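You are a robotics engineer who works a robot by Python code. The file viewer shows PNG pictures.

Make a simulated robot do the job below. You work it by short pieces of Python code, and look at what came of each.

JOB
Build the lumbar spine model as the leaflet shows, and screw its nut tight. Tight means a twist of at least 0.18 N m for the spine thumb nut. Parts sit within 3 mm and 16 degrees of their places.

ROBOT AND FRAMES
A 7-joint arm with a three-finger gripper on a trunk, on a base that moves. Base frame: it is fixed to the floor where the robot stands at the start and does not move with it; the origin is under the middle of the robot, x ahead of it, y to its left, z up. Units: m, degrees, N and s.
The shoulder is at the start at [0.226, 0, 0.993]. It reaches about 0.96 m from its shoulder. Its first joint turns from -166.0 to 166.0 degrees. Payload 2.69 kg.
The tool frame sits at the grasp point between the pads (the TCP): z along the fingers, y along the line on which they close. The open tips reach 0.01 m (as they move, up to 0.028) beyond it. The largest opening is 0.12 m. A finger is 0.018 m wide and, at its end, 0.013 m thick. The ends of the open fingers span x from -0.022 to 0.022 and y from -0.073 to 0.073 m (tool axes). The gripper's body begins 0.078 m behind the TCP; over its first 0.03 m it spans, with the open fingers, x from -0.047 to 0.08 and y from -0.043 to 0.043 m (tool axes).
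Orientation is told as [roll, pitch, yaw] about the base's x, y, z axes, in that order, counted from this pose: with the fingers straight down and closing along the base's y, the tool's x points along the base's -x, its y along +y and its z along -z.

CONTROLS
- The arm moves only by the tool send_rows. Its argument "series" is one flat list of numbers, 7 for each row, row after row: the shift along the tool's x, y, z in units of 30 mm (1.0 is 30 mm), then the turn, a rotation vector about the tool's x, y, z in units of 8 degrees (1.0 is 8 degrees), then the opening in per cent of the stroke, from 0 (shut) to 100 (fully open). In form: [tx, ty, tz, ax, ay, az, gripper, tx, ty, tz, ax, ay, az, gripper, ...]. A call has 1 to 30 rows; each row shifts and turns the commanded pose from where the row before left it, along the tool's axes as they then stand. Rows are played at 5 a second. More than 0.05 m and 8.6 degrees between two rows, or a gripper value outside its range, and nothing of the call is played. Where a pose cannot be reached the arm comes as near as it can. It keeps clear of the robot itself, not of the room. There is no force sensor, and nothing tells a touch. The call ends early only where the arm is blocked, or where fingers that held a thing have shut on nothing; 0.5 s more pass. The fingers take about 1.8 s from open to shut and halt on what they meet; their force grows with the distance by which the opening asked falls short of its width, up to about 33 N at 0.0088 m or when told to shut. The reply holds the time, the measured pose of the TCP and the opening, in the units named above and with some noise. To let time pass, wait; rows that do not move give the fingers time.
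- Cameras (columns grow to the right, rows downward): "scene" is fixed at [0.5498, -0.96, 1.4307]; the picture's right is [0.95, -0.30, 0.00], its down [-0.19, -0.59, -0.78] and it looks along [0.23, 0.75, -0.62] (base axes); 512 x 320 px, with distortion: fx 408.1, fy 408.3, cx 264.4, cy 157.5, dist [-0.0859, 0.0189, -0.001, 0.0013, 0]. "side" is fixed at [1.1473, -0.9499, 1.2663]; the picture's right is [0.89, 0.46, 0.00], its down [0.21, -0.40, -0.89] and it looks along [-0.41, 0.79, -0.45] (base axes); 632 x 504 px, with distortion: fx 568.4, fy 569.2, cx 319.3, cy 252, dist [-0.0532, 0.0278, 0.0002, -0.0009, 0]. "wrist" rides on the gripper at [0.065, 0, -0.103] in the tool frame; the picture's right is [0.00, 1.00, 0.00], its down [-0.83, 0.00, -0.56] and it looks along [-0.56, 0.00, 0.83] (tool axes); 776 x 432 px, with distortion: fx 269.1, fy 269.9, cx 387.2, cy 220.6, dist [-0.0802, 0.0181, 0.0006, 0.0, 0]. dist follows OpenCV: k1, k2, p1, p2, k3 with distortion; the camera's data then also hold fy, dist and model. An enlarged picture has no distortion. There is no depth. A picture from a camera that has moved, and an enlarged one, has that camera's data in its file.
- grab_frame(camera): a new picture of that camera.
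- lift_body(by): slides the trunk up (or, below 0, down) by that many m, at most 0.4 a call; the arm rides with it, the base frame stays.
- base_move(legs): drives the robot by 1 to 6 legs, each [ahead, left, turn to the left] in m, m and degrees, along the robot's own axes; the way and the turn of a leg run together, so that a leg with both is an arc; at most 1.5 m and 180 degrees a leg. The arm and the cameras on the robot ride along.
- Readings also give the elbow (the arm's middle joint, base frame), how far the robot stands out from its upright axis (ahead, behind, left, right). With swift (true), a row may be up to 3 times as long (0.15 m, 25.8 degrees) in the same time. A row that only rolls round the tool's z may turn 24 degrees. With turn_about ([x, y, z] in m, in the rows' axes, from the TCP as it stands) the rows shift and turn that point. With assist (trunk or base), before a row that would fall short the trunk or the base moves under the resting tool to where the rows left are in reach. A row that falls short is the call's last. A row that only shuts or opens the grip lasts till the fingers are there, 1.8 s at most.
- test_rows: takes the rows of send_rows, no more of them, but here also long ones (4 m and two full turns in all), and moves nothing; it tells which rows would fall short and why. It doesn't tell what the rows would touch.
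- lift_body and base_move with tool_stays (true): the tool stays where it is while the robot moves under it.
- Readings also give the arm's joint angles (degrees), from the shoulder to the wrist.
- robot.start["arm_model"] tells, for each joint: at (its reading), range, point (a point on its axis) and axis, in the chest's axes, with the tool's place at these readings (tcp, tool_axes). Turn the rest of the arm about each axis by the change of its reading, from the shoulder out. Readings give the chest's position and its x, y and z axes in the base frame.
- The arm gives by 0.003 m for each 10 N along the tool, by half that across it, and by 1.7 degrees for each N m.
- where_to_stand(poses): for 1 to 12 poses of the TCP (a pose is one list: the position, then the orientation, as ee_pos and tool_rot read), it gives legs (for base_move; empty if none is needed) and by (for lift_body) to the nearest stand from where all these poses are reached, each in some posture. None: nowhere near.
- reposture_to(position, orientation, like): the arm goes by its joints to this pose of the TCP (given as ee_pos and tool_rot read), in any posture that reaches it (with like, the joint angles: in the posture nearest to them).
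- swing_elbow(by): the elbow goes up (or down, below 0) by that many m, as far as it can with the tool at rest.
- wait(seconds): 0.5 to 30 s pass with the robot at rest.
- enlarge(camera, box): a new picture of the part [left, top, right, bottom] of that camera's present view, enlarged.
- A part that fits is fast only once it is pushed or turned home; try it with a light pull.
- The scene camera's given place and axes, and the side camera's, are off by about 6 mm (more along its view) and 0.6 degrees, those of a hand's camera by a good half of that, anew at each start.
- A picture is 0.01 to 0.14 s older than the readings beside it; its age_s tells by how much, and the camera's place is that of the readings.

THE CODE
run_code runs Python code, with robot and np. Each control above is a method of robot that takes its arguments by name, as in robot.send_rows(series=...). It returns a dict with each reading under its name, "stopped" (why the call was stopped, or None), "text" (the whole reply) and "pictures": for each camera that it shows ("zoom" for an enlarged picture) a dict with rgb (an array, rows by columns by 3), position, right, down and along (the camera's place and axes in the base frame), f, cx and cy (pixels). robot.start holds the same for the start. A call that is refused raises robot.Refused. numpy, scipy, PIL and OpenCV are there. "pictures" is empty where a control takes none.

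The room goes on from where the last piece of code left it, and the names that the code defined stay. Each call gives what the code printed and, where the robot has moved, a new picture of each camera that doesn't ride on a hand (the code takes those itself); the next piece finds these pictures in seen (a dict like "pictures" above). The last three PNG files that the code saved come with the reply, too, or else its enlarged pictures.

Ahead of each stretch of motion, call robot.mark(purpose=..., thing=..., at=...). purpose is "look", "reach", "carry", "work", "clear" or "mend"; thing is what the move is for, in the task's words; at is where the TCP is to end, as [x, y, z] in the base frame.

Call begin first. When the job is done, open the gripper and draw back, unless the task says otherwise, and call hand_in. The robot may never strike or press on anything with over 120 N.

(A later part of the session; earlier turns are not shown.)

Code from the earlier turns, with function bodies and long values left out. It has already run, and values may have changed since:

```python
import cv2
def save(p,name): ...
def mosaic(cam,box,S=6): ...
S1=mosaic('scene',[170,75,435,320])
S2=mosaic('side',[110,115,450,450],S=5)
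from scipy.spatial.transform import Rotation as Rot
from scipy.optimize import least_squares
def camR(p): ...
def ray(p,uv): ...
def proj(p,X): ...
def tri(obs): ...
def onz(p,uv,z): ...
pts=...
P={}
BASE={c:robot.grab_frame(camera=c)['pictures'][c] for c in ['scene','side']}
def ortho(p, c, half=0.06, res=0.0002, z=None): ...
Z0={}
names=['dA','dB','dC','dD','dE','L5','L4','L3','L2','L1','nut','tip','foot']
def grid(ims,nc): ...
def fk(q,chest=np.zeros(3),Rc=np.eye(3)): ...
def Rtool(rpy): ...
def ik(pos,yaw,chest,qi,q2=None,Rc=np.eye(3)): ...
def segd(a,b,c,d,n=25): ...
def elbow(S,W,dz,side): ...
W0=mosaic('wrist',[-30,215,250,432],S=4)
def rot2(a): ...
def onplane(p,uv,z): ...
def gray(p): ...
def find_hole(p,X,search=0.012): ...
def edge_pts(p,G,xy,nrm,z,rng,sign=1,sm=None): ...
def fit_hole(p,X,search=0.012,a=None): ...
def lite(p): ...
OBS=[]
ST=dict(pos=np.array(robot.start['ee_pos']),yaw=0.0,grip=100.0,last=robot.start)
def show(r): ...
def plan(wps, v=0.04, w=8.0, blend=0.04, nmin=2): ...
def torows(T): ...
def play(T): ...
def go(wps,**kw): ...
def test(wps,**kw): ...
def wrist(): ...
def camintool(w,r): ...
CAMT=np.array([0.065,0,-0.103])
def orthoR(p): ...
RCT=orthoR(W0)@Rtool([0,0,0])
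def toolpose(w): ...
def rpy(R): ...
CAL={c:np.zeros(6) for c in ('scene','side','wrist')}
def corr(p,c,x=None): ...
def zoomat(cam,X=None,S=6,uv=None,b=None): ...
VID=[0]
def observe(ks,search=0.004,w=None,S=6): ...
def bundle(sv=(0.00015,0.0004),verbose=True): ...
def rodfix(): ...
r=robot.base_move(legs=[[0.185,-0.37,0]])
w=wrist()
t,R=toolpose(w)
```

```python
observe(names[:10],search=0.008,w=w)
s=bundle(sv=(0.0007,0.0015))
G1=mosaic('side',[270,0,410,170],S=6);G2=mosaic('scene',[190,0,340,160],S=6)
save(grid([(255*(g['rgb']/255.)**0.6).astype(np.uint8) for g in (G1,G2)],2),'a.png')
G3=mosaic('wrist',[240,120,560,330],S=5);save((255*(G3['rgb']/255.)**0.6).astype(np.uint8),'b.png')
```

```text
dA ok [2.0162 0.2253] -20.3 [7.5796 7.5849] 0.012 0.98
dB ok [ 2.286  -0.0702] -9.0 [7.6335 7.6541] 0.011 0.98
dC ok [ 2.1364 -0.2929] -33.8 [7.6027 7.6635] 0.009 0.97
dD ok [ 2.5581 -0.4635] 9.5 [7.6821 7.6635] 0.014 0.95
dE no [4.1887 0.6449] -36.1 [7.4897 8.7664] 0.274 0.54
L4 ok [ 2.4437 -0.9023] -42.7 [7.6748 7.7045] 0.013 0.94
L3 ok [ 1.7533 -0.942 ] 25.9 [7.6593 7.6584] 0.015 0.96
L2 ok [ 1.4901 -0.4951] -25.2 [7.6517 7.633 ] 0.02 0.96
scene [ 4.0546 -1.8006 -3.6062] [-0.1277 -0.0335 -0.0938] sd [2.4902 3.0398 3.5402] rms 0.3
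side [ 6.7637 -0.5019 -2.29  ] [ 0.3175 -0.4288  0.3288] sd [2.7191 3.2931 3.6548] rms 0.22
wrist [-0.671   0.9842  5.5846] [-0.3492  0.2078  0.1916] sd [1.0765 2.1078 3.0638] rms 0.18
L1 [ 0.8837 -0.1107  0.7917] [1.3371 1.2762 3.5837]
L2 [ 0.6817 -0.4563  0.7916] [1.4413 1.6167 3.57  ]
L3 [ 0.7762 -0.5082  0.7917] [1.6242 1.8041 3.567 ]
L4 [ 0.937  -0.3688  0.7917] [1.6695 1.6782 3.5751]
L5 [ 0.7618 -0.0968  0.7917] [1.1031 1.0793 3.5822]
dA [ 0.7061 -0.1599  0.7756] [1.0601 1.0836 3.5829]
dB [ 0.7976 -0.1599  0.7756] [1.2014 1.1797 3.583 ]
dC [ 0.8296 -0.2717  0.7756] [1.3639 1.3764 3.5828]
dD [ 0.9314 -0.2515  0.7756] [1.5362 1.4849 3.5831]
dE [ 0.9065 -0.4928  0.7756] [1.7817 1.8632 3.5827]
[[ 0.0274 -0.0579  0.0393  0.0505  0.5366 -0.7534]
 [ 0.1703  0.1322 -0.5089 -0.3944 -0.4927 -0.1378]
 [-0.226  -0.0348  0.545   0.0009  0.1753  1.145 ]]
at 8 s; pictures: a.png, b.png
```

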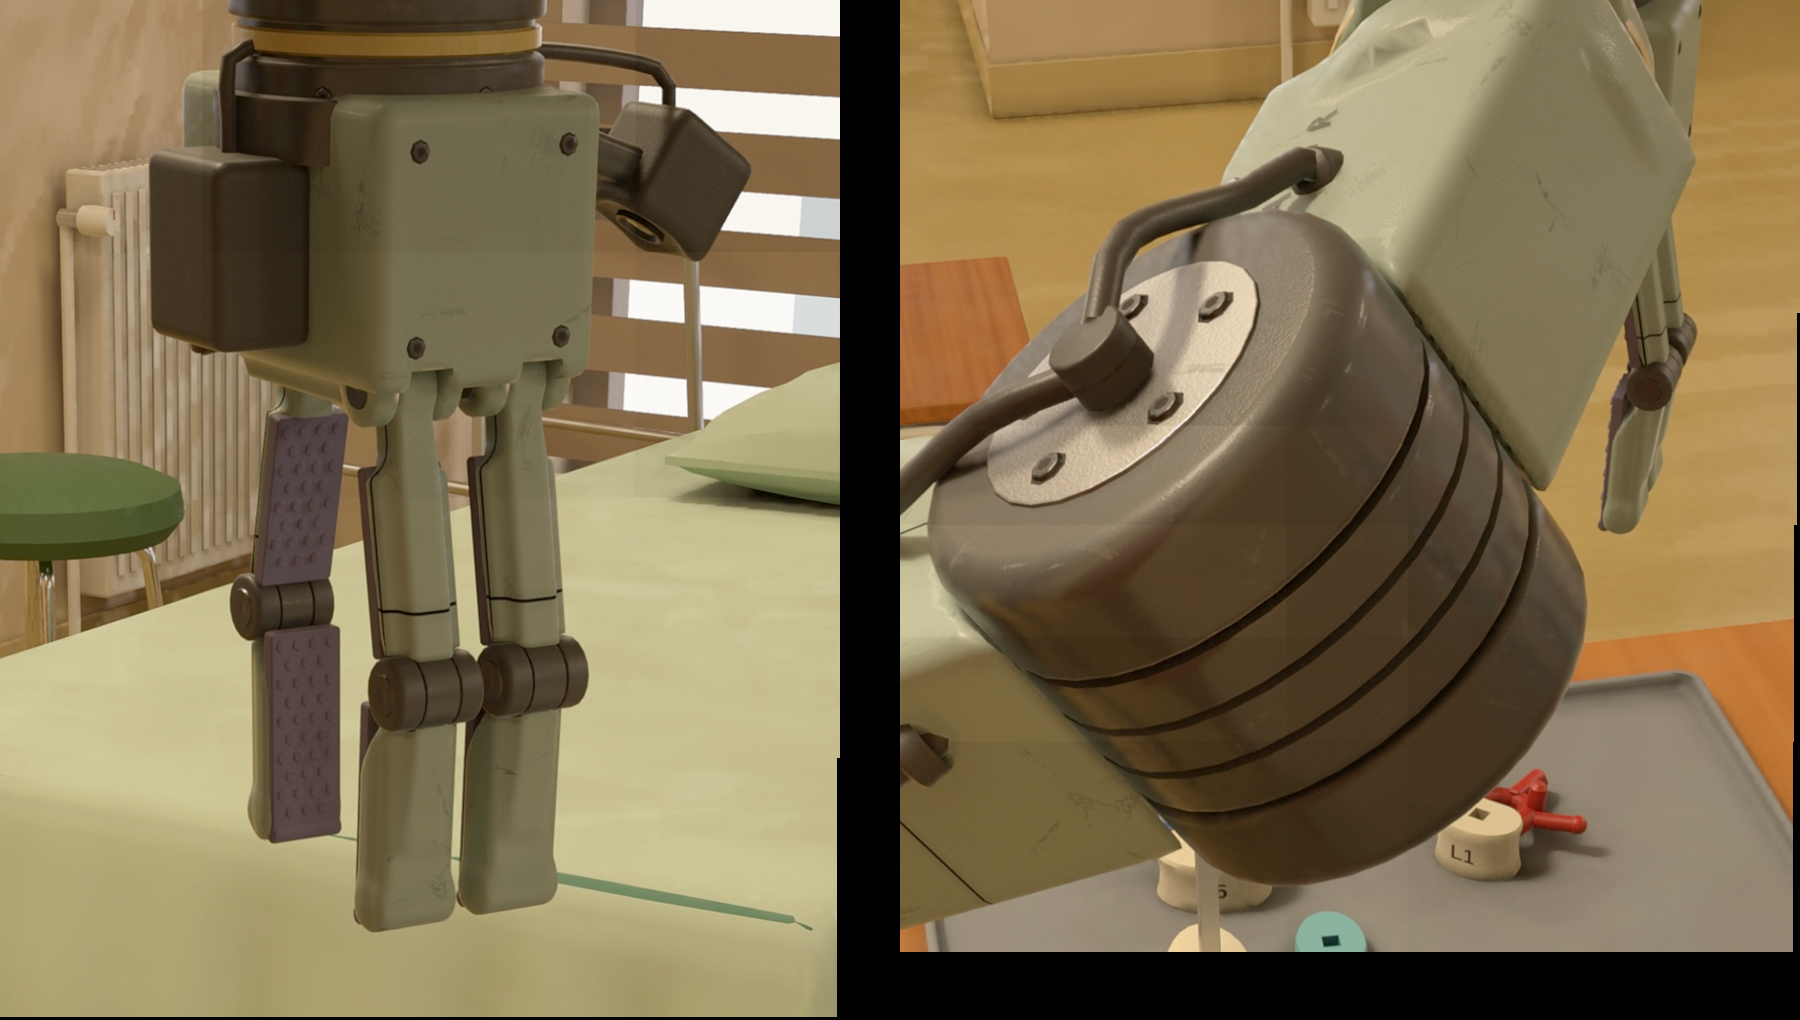

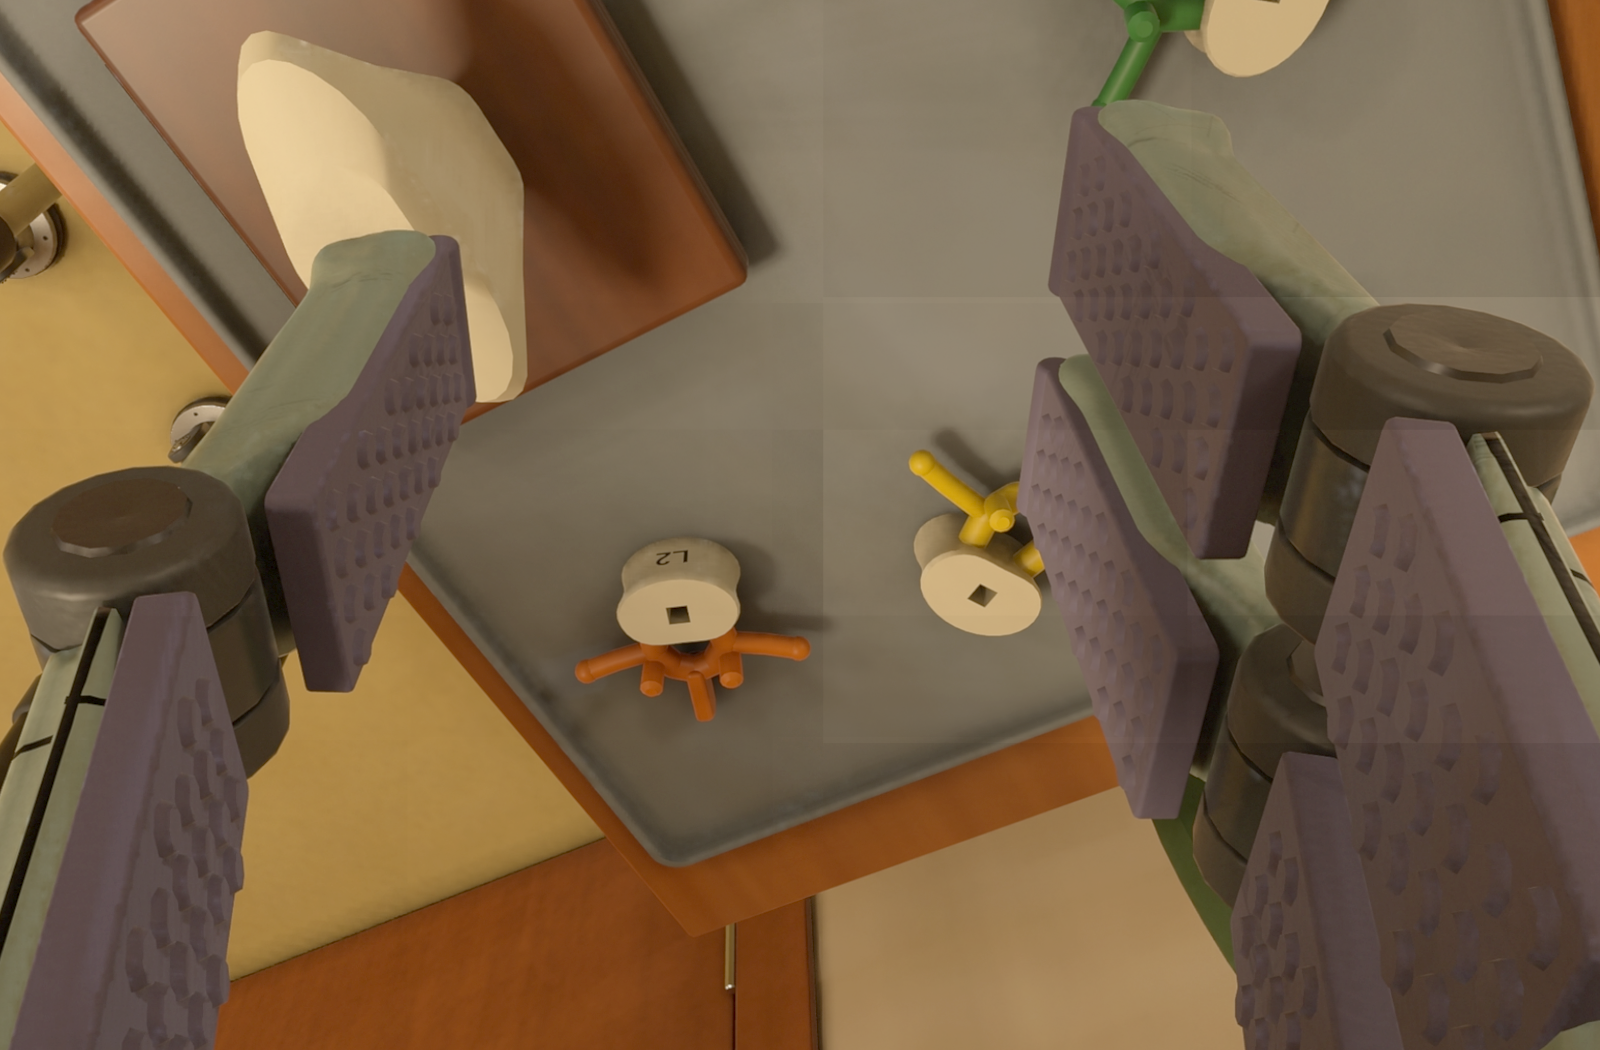

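```python
rodfix()
def viewcorr(vid,sv=(0.0007,0.0015)):
    O=[o for o in OBS if o[0]=='wrist' and o[1]==vid]
    def f(x):
        return np.r_[np.concatenate([(proj(corr(o[2],'wrist',CAL['wrist']+x),P[o[3]])-o[4])/o[2]['f']/0.00012 for o in O]),x/np.repeat(sv,3)]
    s=least_squares(f,np.zeros(6),x_scale=1e-3,loss='soft_l1',f_scale=2);return s.x
def tool_from(w,x):
    c=corr(w.get('raw',w),'wrist',CAL['wrist']+x)
    Rn=Rot.from_rotvec(CAL['wrist'][3:]).as_matrix().T@camR(c);pn=c['position']-Rn.T@CAL['wrist'][:3]
    R=Rn.T@RCT;return pn-R@CAMT,R
vx=viewcorr(VID[0]);t,R=tool_from(w,vx);print(t,rpy(R))
g3=corr(G3,'wrist',CAL['wrist']+vx);g1=corr(G1,'side')
for a,b in [((341,833),(457,238)),((275,842),(476,403)),((340,627),(300,503)),((273,632),(352,691))]:
    X,res=tri([(g1,a),(g3,b)]);print(R.T@(X-t),res*1000)
# wrist-only: pads lie at y=+-opening/2
def ontoolplane(p,uv,t,R,ax,val):
    o,d=ray(p,uv);o=R.T@(o-t);d=R.T@d;return o+d*(val-o[ax])/d[ax]
for uv,y in [((457,238),-1),((476,403),-1),((1075,110),1),((1048,288),1),((1038,361),1),((1017,512),1)]:
    print(ontoolplane(g3,uv,t,R,1,y*0.0287))
print('cam in tool',R.T@(g3['position']-t))
for uv in [(152,155),(215,160),(152,335),(215,350),(640,225),(750,170),(697,260),(230,40),(545,40)]:
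    print(uv,ontoolplane(g1,uv,t,R,1,0))
# disc thickness
ims=[]
for k in ('dE','L3'):
  for c in BASE:
    z=corr(Z0[k][c],c);im=cv2.resize(z['rgb'],None,fx=3,fy=3,interpolation=cv2.INTER_CUBIC);im=(255*(im/255.)**0.5).astype(np.uint8)
    a=np.linspace(0,2*np.pi,60)
    for dz in ((0,0.010) if k=='dE' else (0,0.026)):
        e=np.c_[0.0213*np.cos(a),0.0147*np.sin(a)]@rot2(3).T if k=='dE' else np.c_[0.0155*np.cos(a),0.0222*np.sin(a)]@rot2(25.7).T
        for u in proj(z,P[k]+np.c_[e,-dz+0*a]): cv2.circle(im,(int(u[0]*3+1),int(u[1]*3+1)),1,(255,0,0),-1)
    u=(proj(z,P[k]-[0,0,0.008])*3).astype(int);ims.append(im[max(0,u[1]-380):u[1]+460,max(0,u[0]-400):u[0]+400])
save(grid(ims,2),'a.png')
```

```text
tip [ 0.715  -0.2808  1.0542] [0.1941 0.1941]
sq [ 0.715  -0.2807  1.0361] [0.0425 0.0425]
foot [ 0.7147 -0.2804  0.8607] [0.0342 0.0342]
nut [ 0.8776 -0.0049  0.7812] [0.1534 0.1534]
b1 [ 0.6446 -0.3517  0.7856] [0.1097 0.1097]
b2 [ 0.7715 -0.3639  0.7867] [0.5678 0.5678]
b3 [ 0.7855 -0.2087  0.7871] [0.7198 0.7198]
tab [0.6295 0.0967 0.7592] [0.1196 0.1196]
[ 0.8312 -0.2726  1.0714] [  -0.0619    0.2021 -123.9508]
[ 0.0097 -0.0282  0.0259] [0.181 0.181]
[-0.0083 -0.0279  0.0253] [0.4593 0.4593]
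[ 0.0099 -0.0305 -0.0214] [0.4044 0.4044]
[-0.0074 -0.0297 -0.0219] [0.1466 0.1466]
[ 0.0088 -0.0287  0.0276]
[-0.01   -0.0287  0.0276]
[0.025  0.0287 0.0182]
[0.008  0.0287 0.0185]
[0.0004 0.0287 0.0183]
[-0.0171  0.0287  0.0179]
cam in tool [ 0.0611 -0.0006 -0.0989]
(152, 155) [-0.0516  0.     -0.1266]
(215, 160) [-0.0375 -0.     -0.125 ]
(152, 335) [-0.0521  0.     -0.0926]
(215, 350) [-0.0377  0.     -0.0887]
(640, 225) [ 0.0662  0.     -0.1074]
(750, 170) [ 0.0944  0.     -0.1172]
(697, 260) [ 0.0817  0.     -0.0994]
(230, 40) [-0.034  0.    -0.147]
(545, 40) [ 0.0401  0.     -0.1449]
at 8 s; pictures: a.png
```

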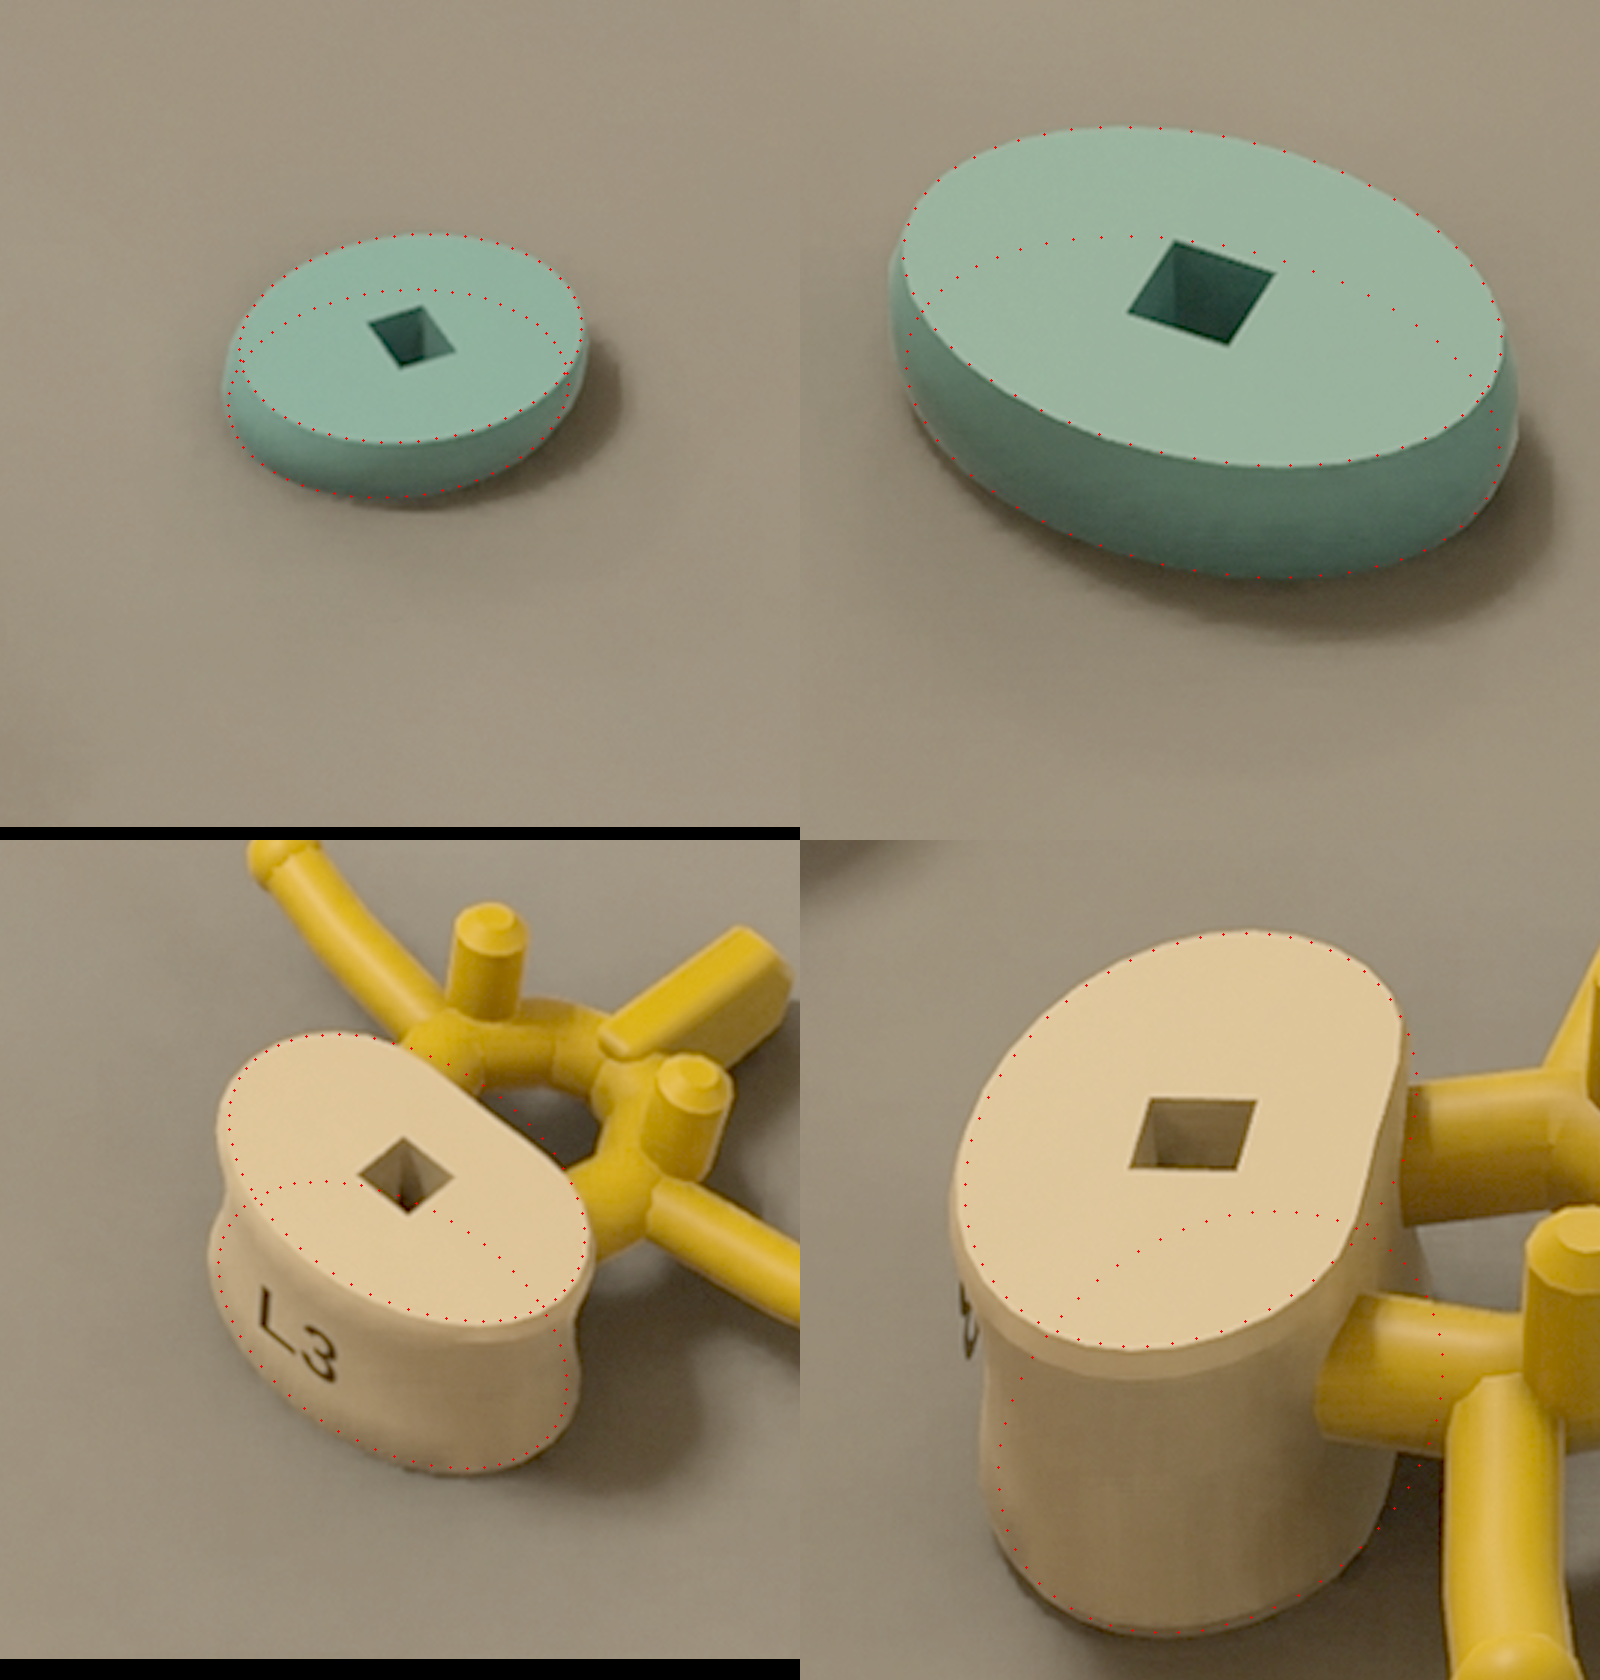

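```python
ST['pos']=np.array([0.8312,-0.2726,1.0712])
def armclear(r=None):
    r=ST['last'] if r is None else r
    t,R,pp,ax=fk(np.array(r['joint angles']),np.array(r['chest position']),np.array(r['chest axes']).T)
    E=pp[5]+(pp[4]-pp[5])/np.linalg.norm(pp[4]-pp[5])*0.36
    print('fk tcp',t,'forearm-rod',round(segd(pp[5],E,P['tip'],P['foot']),3),'upper-rod',round(segd(pp[1],pp[3],P['tip'],P['foot']),3))
go([([P['dC'][0],P['dC'][1],0.85],-123.7,None)]);armclear()
w=wrist();save(w,'a.png')
observe(names[:10],search=0.005,w=w)
s=bundle(sv=(0.0007,0.0015))
vx=viewcorr(VID[0]);t,R=tool_from(w,vx);print(t,rpy(R))
```

```text
t 10.3 stopped None | cmd [ 0.8296 -0.2717  0.85  ] -123.7 | ee [0.8307, -0.2702, 0.8492] [0.0, 0.1, -123.9] open 0.0574 
   q [45.8, 102.3, -90.1, 117.9, -79.2, 84.1, 15.2] elbow [0.6804, -0.5991, 1.1129] chest [0.3119, -0.3715, 1.0369] base [0.1881, -0.3711, -0.2]
fk tcp [ 0.8296 -0.271   0.8484] forearm-rod 0.111 upper-rod 0.266
dA ok [-2.1464 -0.2552] -20.2 [7.6742 7.6613] 0.005 0.98
dB ok [-2.3054 -0.282 ] -8.7 [7.6878 7.715 ] 0.006 0.98
dC ok [-2.3857 -0.0995] -33.6 [7.6241 7.702 ] 0.016 0.92
dD ok [-2.4889 -0.1376] 9.6 [7.7368 7.7097] 0.008 0.95
dE no [-1.4752 -0.2764] 37.9 [7.6423 8.842 ] 0.442 0.46
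L4 ok [-2.5828  0.0291] -42.7 [7.7208 7.7308] 0.008 0.95
L3 ok [-2.2155  0.823 ] 25.8 [7.6423 7.6613] 0.023 0.96
L2 ok [-1.8503  0.6335] -25.6 [7.6717 7.5975] 0.017 0.97
scene [ 1.5351 -1.4526 -3.4498] [-0.1364 -0.1163 -0.1495] sd [2.1604 2.9523 3.13  ] rms 0.35
side [ 4.1908 -0.9223 -1.5408] [ 0.3252 -0.5205  0.2875] sd [2.4307 3.2382 3.0436] rms 0.22
wrist [-0.4508  0.9342  5.4995] [-0.3056  0.2859  0.1273] sd [0.9824 2.0951 3.0213] rms 0.18
L1 [ 0.8827 -0.1111  0.7918] [1.0932 1.1563 3.5506]
L2 [ 0.6801 -0.4562  0.7918] [1.2216 1.2891 3.5392]
L3 [ 0.7745 -0.5082  0.7918] [1.3708 1.4435 3.5378]
L4 [ 0.9355 -0.3691  0.7918] [1.3745 1.419  3.5424]
L5 [ 0.7609 -0.097   0.7919] [0.927  0.9752 3.5494]
dA [ 0.7051 -0.1599  0.7758] [0.8875 0.9391 3.5479]
dB [ 0.7966 -0.1602  0.7758] [0.9908 1.0367 3.548 ]
dC [ 0.8283 -0.2718  0.7758] [1.1245 1.1741 3.5477]
dD [ 0.9301 -0.2519  0.7758] [1.2546 1.2901 3.5481]
dE [ 0.9048 -0.493   0.7758] [1.4863 1.5302 3.5477]
[[ 0.0159 -0.0919  0.1353 -0.4986  0.0373 -1.0555]
 [-0.0498  0.2448 -0.4209 -0.4036 -0.2499 -0.1365]
 [-0.8648  0.3646  1.1064  0.1056  0.7273  1.3333]
 [ 0.891  -0.4933 -0.5746  0.488  -0.2076  0.0502]]
[ 0.8294 -0.2702  0.8481] [  -0.0483    0.2178 -123.9043]
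at 10 s; pictures: scene, side, a.png
```

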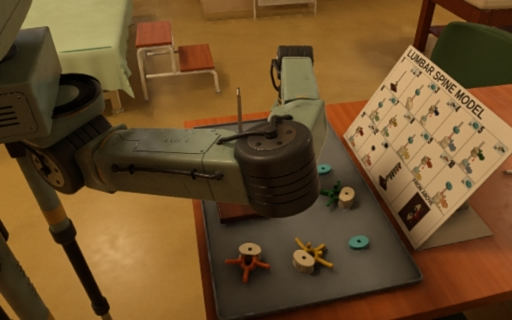

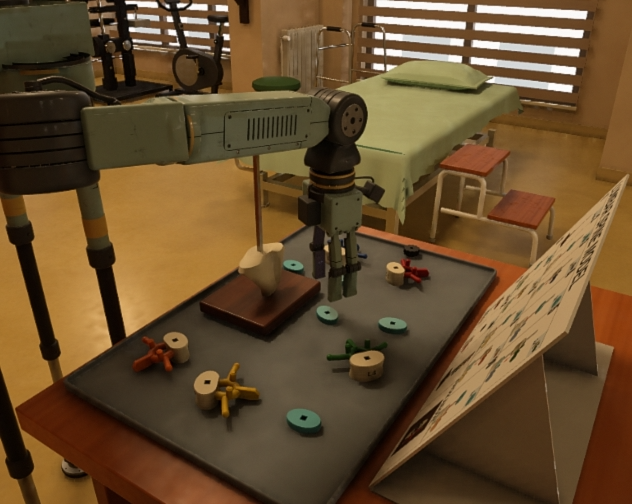

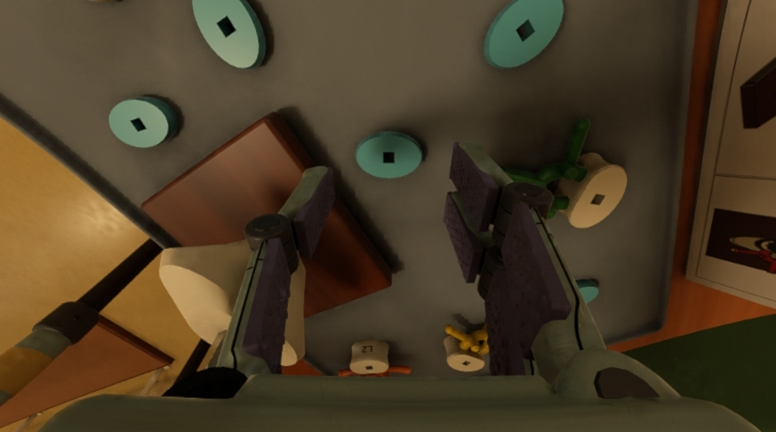

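```python
rodfix()
for v in range(VID[0]+1):
    o=[o for o in OBS if o[0]=='wrist' and o[1]==v][0];tt,RR=tool_from(o[2],viewcorr(v));print(v,tt,rpy(RR))
v2=viewcorr(2);t2,R2=tool_from(G3,v2)
g3=corr(G3,'wrist',CAL['wrist']+v2);g1=corr(G1,'side')
for a,b in [((341,833),(457,238)),((275,842),(476,403))]:
    X,res=tri([(g1,a),(g3,b)]);print(R2.T@(X-t2),res*1000)
for uv in [(457,238),(476,403),(1075,110),(1048,288),(1038,361),(1017,512)]:
    print(ontoolplane(g3,uv,t2,R2,2,0.026))
print('disc in tool',R.T@(P['dC']-t))
z=zoomat('side',t-[0,0,0.04]);im=z['rgb'].copy()
for x in [(0.009,-0.029,0.0265),(-0.009,-0.029,0.0265),(-0.022,0.029,0.0265),(0.022,0.042,0.0265),(-0.022,0.042,0.0265)]:
    u=proj(z,t+R@x);cv2.circle(im,(int(u[0]),int(u[1])),2,(255,0,0),-1)
save(cv2.resize(im,None,fx=2,fy=2),'a.png')
```

```text
tip [ 0.7137 -0.2808  1.0542] [0.1585 0.1585]
sq [ 0.7137 -0.2807  1.0361] [0.009 0.009]
foot [ 0.7135 -0.2804  0.8608] [0.0217 0.0217]
nut [ 0.8768 -0.0052  0.7813] [0.1475 0.1475]
b1 [ 0.6433 -0.3515  0.7857] [0.1126 0.1126]
b2 [ 0.7701 -0.3639  0.7869] [0.5703 0.5703]
b3 [ 0.7844 -0.2089  0.7872] [0.7214 0.7214]
tab [0.629  0.0966 0.7593] [0.1091 0.1091]
0 [0.4508 0.3685 1.0031] [ 0.0197  0.0475 -0.0686]
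1 [0.6432 0.0999 1.0706] [  -0.0512    0.2053 -123.8861]
2 [ 0.8301 -0.2727  1.0712] [  -0.0677    0.2119 -123.9549]
3 [ 0.8294 -0.2702  0.8481] [  -0.0483    0.2178 -123.9043]
[ 0.0097 -0.0282  0.0257] [0.0455 0.0455]
[-0.0083 -0.0279  0.0251] [0.3272 0.3272]
[ 0.0095 -0.0283  0.026 ]
[-0.0091 -0.0283  0.026 ]
[0.0225 0.0308 0.026 ]
[0.0045 0.0306 0.026 ]
[-0.0037  0.0307  0.026 ]
[-0.0227  0.0308  0.026 ]
disc in tool [-0.0023  0.0001  0.0723]
at 10 s; pictures: a.png
```

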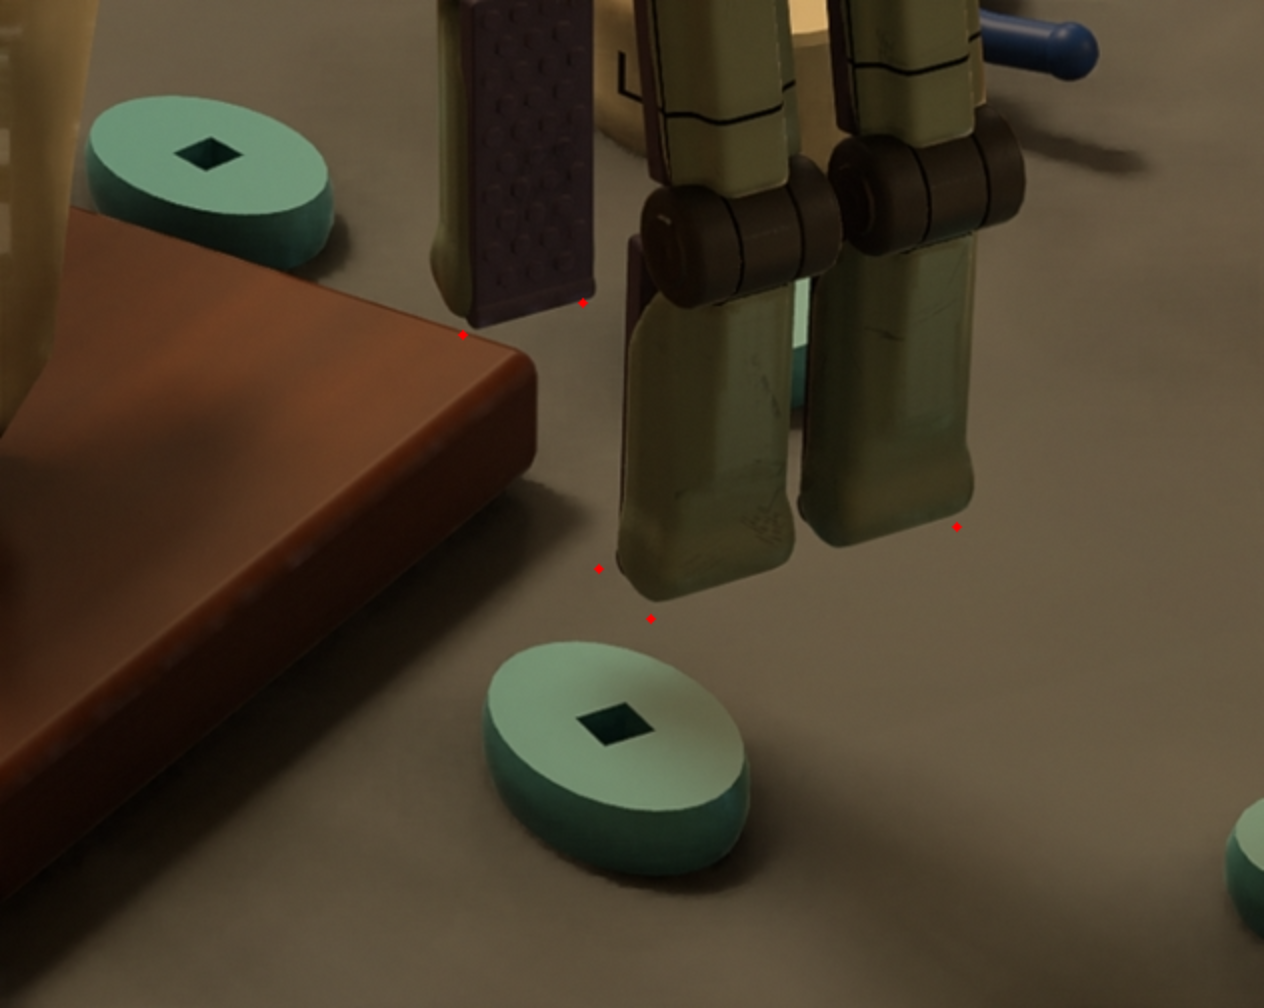

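```python
CAMPRIOR=np.array([0.0609,-0.0016,-0.0989])
import inspect
def bundle(sv=(0.0007,0.0015),verbose=False):
    ks=sorted({o[3] for o in OBS});vs=sorted({o[1] for o in OBS if o[0]=='wrist'});cs=list(CAL)
    x0=np.r_[np.concatenate([CAL[c] for c in cs]),np.concatenate([P[k] for k in ks]),np.zeros(6*len(vs))]
    ci=np.array([cs.index(o[0]) for o in OBS]);ki=np.array([ks.index(o[3]) for o in OBS]);vi=np.array([vs.index(o[1]) if o[0]=='wrist' else len(vs) for o in OBS])
    Rr=np.array([orthoR(o[2]) for o in OBS]);Pp=np.array([o[2]['position'] for o in OBS])
    d=np.array([[(o[4][0]-o[2]['cx'])/o[2]['f'],(o[4][1]-o[2]['cy'])/o[2]['f'],1] for o in OBS]);d/=np.linalg.norm(d,axis=1)[:,None]
    sg=np.array([0.00012 if o[0]=='wrist' else 0.00007 for o in OBS])
    di=[i for i,k in enumerate(ks) if k in names[:5]]
    def f(x):
        C=x[:18].reshape(3,6);X=x[18:18+3*len(ks)].reshape(-1,3);V=np.vstack([x[18+3*len(ks):].reshape(-1,6),np.zeros(6)])
        e=C[ci]+V[vi]
        c=Rot.from_rotvec(e[:,3:]).apply(np.einsum('nij,nj->ni',Rr,X[ki]-Pp)-e[:,:3]);c/=np.linalg.norm(c,axis=1)[:,None]
        return np.r_[((c-d)/sg[:,None]).ravel(),(C/np.array([[.006,.006,.012,.01,.01,.01]]*2+[[.0035,.0035,.006,.006,.006,.006]])).ravel(),(V[:-1]/np.repeat(sv,3)).ravel(),(X[di,2]-X[di,2].mean())/0.00003,(CAMT+RCT.T@C[2,:3]-CAMPRIOR)/0.0002]
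    s=least_squares(f,x0,x_scale=1e-3,loss='soft_l1',f_scale=2.0)
    for i,c in enumerate(cs):
        CAL[c]=s.x[6*i:6*i+6];print(c,CAL[c][:3]*1000,np.degrees(CAL[c][3:]),'rms',np.sqrt(np.mean(s.fun[:3*len(OBS)].reshape(-1,3)[ci==i]**2)*1.5).round(2))
    for i,k in enumerate(ks):
        P[k]=s.x[18+3*i:21+3*i]
        if verbose: print(k,P[k])
    if verbose: print(s.x[18+3*len(ks):].reshape(-1,6)*1000)
    for k in ('tip','sq','foot','nut','b1','b2','b3'):
        if k not in ks: a,b=pts[k];P[k]=tri([(corr(S1,'scene'),a),(corr(S2,'side'),b)])[0]
    return s
s=bundle()
LEFT=list(names[:10])
NOW={}
def locate(quiet=True,ks=None,search=0.004):
    w=wrist()
    import io,contextlib
    buf=io.StringIO()
    with contextlib.redirect_stdout(buf): observe(LEFT if ks is None else ks,search=search,w=w)
    if not quiet: print(buf.getvalue())
    used=[o[3] for o in OBS if o[0]=='wrist' and o[1]==VID[0]]
    vx=viewcorr(VID[0]) if used else np.zeros(6);t,R=tool_from(w,vx)
    NOW.update(w=w,vx=vx,t=t,R=R);print('seen',used,'tool',t,rpy(R),'minus cmd',(t-ST['pos'])*1000)
    return t,R
def wz(X,S=6):
    z=zoomat('wrist',X,S=S,b=NOW['w']);return corr(dict(z['raw'],rgb=z['rgb']),'wrist',CAL['wrist']+NOW['vx'])
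t,R=tool_from(w,viewcorr(3));ST['pos']=t.copy();print(t,P['dC'])
go([([P['dC'][0]-0.0001,P['dC'][1]-0.0002,P['dC'][2]+0.0185],None,None)],v=0.02);armclear()
t,R=locate();print('disc in tool',R.T@(P['dC']-t))
save(grid([zoomat('side',P['dC']+[0,0,0.02])['rgb'],wz(P['dC'],3)['rgb']],2),'a.png')
```

```text
scene [ 0.9362 -1.9958 -1.3294] [-0.1362 -0.0957 -0.137 ] rms 0.6
side [ 4.0633 -1.5412  1.1547] [ 0.3197 -0.5013  0.3007] rms 0.35
wrist [-1.5659  1.112   5.6818] [-0.3267  0.2766  0.1455] rms 0.23
[ 0.8295 -0.27    0.8483] [ 0.8275 -0.2711  0.7763]
t 11.8 stopped None | cmd [ 0.8274 -0.2713  0.7948] -123.7 | ee [0.8289, -0.2723, 0.7962] [0.0, 0.1, -123.4] open 0.0574 
   q [45.4, 98.9, -96.1, 118.9, -85.0, 80.3, 15.9] elbow [0.6845, -0.6005, 1.0896] chest [0.312, -0.3715, 1.0369] base [0.1881, -0.3711, -0.2]
fk tcp [ 0.827  -0.2729  0.7965] forearm-rod 0.107 upper-rod 0.264
seen ['dA', 'dC', 'dE', 'L4'] tool [ 0.8272 -0.272   0.7968] [  -0.096     0.1517 -123.4771] minus cmd [-0.1268 -0.7482  2.0362]
disc in tool [ 0.0009 -0.0003  0.0205]
at 12 s; pictures: scene, side, a.png
```

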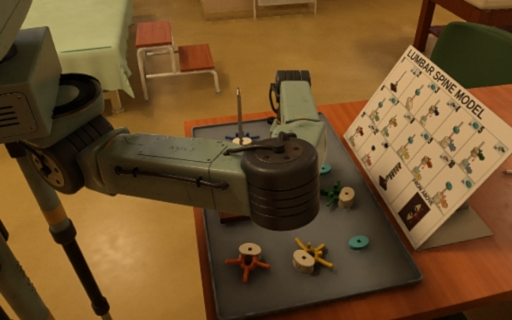

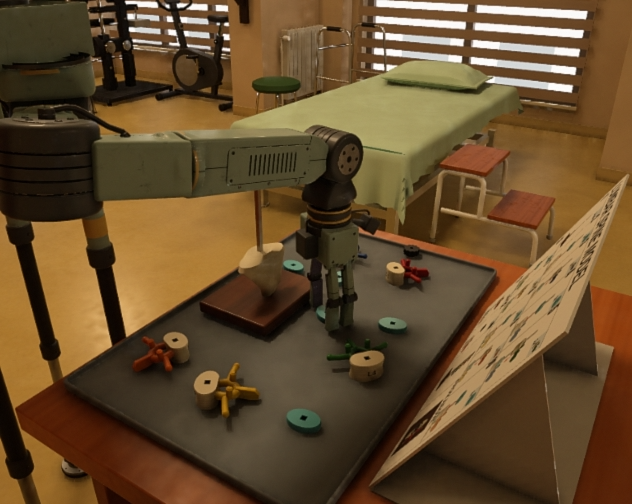

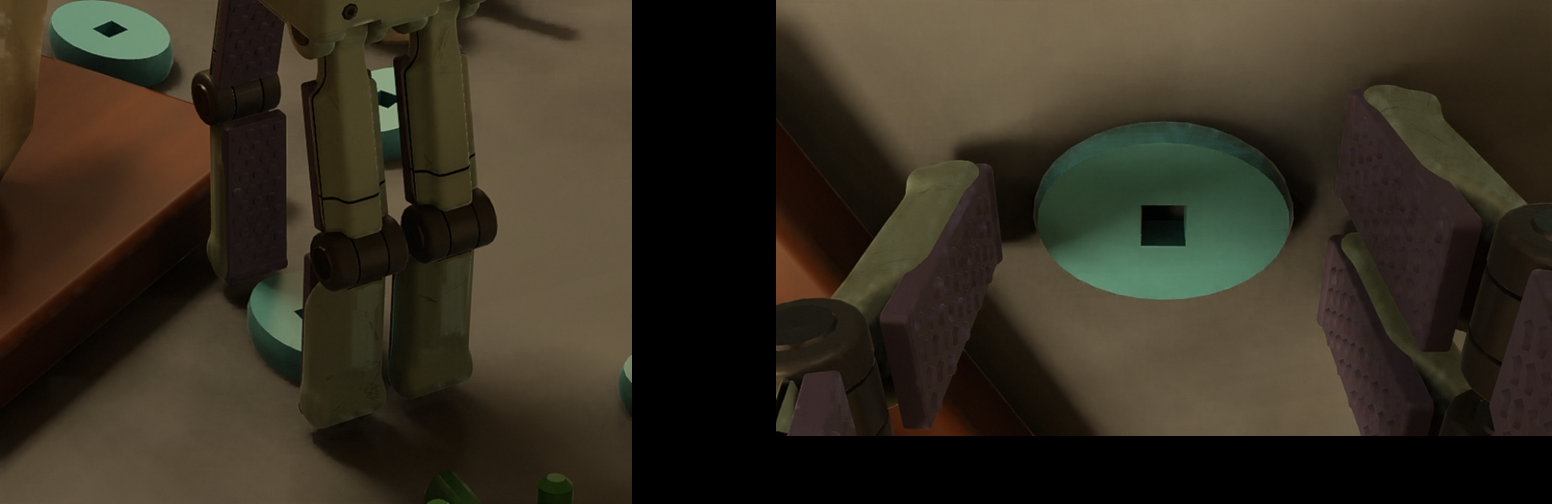

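```python
ST['pos']=t.copy();ST['yaw']=-123.7
tg=np.array([P['dC'][0]-0.0002,P['dC'][1],P['dC'][2]+0.0183])
T=np.array([np.r_[tg,-123.7,42],np.r_[tg,-123.7,30]])
play(T)
LEFT.remove('dC')
t,R=locate()
def fit_disc(p,X,yaw):
    # ellipse of the top face and the hole, on the plane z=X[2]
    h=fit_hole(p,X,0.004)
    G=p['rgb'][...,1].astype(float)
    par=np.array([h['X'][0],h['X'][1],yaw,0.0147,0.0213]);a=np.radians(np.r_[np.arange(-55,56,2),np.arange(125,236,2)])
    for rng in (0.0012,0.0006):
        loc=np.c_[par[3]*np.cos(a),par[4]*np.sin(a)];n=np.c_[np.cos(a)/par[3],np.sin(a)/par[4]];n/=np.linalg.norm(n,axis=1)[:,None]
        E,wt=edge_pts(p,G,par[:2]+loc@rot2(par[2]).T,n@rot2(par[2]).T,X[2],rng,sign=0)
        def f(q):
            l=(E-q[:2])@rot2(q[2]);return (np.sqrt((l[:,0]/q[3])**2+(l[:,1]/q[4])**2)-1)*16
        s=least_squares(f,par,x_scale=[1e-3,1e-3,10,1e-3,1e-3],loss='soft_l1',f_scale=0.05);par=s.x
    return h,par,np.sqrt(np.mean(s.fun**2))
z=wz(P['dC'],5);h,par,rms=fit_disc(z,P['dC'],-123.7)
print('hole',h['X'],h['yaw'],h['size'],h['skew'],'ellipse',par*[1,1,1,1000,1000],rms,'in tool',R.T@(h['X']-t))
HOLD=dict(X=R.T@(h['X']-t),dyaw=(h['yaw']-rpy(R)[2]+45)%90-45);print(HOLD)
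save(grid([zoomat('side',P['dC']+[0,0,0.02])['rgb'],z['rgb']],2),'a.png')
```

```text
t 13.0 stopped None | cmd [ 0.8273 -0.2711  0.7946] -123.7 | ee [0.8277, -0.2714, 0.7946] [-0.1, 0.1, -123.4] open 0.0441 
   q [45.2, 98.8, -96.3, 118.8, -85.2, 80.2, 16.0] elbow [0.6876, -0.6003, 1.0874] chest [0.312, -0.3715, 1.0368] base [0.1881, -0.3711, -0.2]
seen ['dA', 'L4'] tool [ 0.8276 -0.2714  0.7946] [  -0.1802    0.2223 -123.5278] minus cmd [ 0.3907 -0.2671  0.0328]
hole [ 0.8278 -0.2716  0.7763] -33.04064374459932 [7.2953 7.6951] -0.766909912489701 ellipse [   0.8279   -0.2716 -123.8333   14.701    21.3485] 0.0753199895605776 in tool [-0.0001  0.0003  0.0183]
{'X': array([-0.0001,  0.0003,  0.0183]), 'dyaw': np.float64(0.48719225917938047)}
at 13 s; pictures: scene, side, a.png
```

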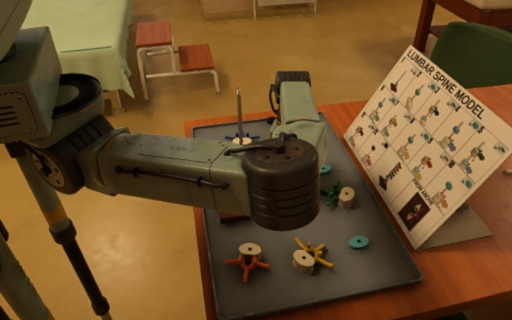

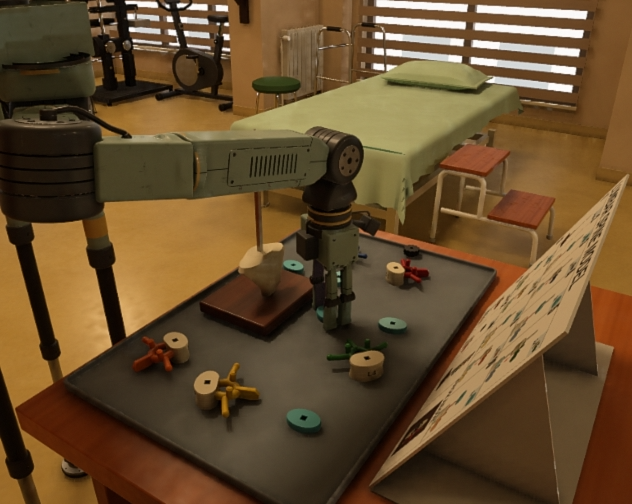

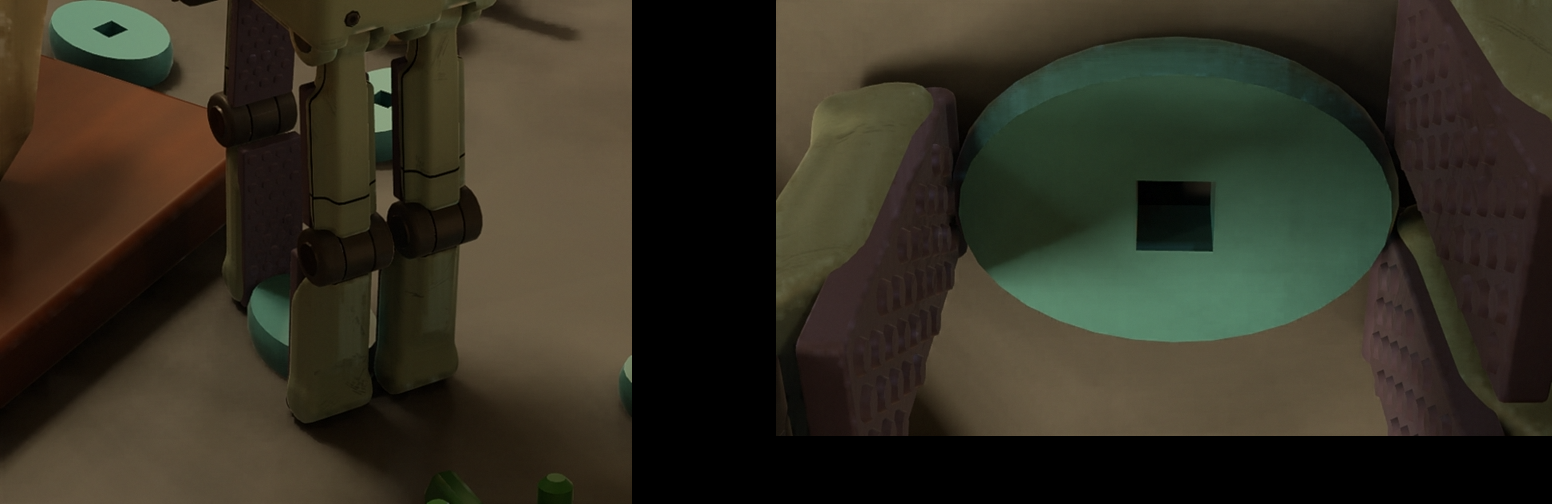

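```python
RODYAW=-185.4
REF=z
def rodxy(z): return (P['foot']+(P['sq']-P['foot'])*(z-P['foot'][2])/(P['sq'][2]-P['foot'][2]))[:2]
print(P['tip'],P['sq'],P['foot'])
HOLD=dict(X=np.array([-0.0001,0.0004,0.0183]),dyaw=0.0,th=0.010)
def tcp_for(zbottom):
    y=RODYAW-HOLD['dyaw'];return np.r_[P['sq'][:2],zbottom+HOLD['th']]-Rtool([0,0,y])@HOLD['X'],y
tg,y=tcp_for(P['tip'][2]+0.006);print(tg,y)
robot.mark(purpose='carry',thing='first disc',at=[float(tg[0]),float(tg[1]),0.985])
p0=ST['pos'].copy()
wps=[([p0[0],p0[1],0.83],-123.7,None),([p0[0],p0[1],1.108],-170,None),([tg[0],tg[1],1.108],y,None),(tg,y,None)]
T=plan(wps,v=0.035);T=np.vstack([np.r_[p0,ST['yaw'],ST['grip']],T]);print(len(T),robot.test_rows(series=sum(torows(T),[]))['text'])
play(T)
t,R=locate(quiet=False)
def held(): return NOW['t']+NOW['R']@HOLD['X']
z=wz(held(),5);h,par,rms=fit_disc(z,held(),y)
print('hole',h['X'],h['yaw'],h['size'],h['skew'],'ellipse',par*[1,1,1,1000,1000],rms,'in tool',R.T@(np.r_[par[:2],h['X'][2]]-t))
def gam(im,g=0.65): return (255*(im/255.)**g).astype(np.uint8)
save(gam(grid([zoomat('side',P['tip']+[0,0,0.0])['rgb'],zoomat('scene',P['tip'])['rgb'],z['rgb'],NOW['w']['rgb']],2)),'a.png')
```

```text
[ 0.7131 -0.2801  1.0541] [ 0.7131 -0.28    1.036 ] [ 0.7129 -0.2797  0.8611]
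[ 0.7132 -0.2796  1.0884] -185.4
15 every row is in reach
t 16.4 stopped None | cmd [ 0.7132 -0.2796  1.0884] -185.4 | ee [0.7128, -0.2808, 1.0849] [0.0, 0.0, 174.7] open 0.0441 
   q [56.1, 117.7, -54.9, 119.5, -48.0, 102.4, 82.2] elbow [0.6071, -0.6132, 1.2217] chest [0.3121, -0.3715, 1.0365] base [0.1881, -0.3711, -0.2]
dA ok [ 1.1969 -1.311 ] -20.3 [7.6493 7.5959] 0.017 0.98
dB ok [ 1.2746 -1.3031] -8.9 [7.5786 7.6349] 0.018 0.97
L5 ok [ 1.1978 -1.3506] -15.7 [7.634  7.6047] 0.018 0.98
L3 ok [ 1.3553 -1.5931] 25.6 [7.6692 7.6824] 0.012 0.96
L2 ok [ 1.2673 -1.5911] -25.5 [7.6096 7.5986] 0.014 0.97

seen ['dA', 'dB', 'L5', 'L3', 'L2'] tool [ 0.7118 -0.2797  1.0866] [ -0.0543   0.0702 174.5997] minus cmd [-1.4042 -0.1302 -1.8322]
hole [ 0.7117 -0.2801  1.0683] -5.773629379592922 [7.6899 7.701 ] 0.17293608857076606 ellipse [   0.7117   -0.2801 -185.8411   14.7277   21.3619] 0.025454876227864236 in tool [-0.0001  0.0004  0.0183]
at 16 s; pictures: scene, side, a.png
```

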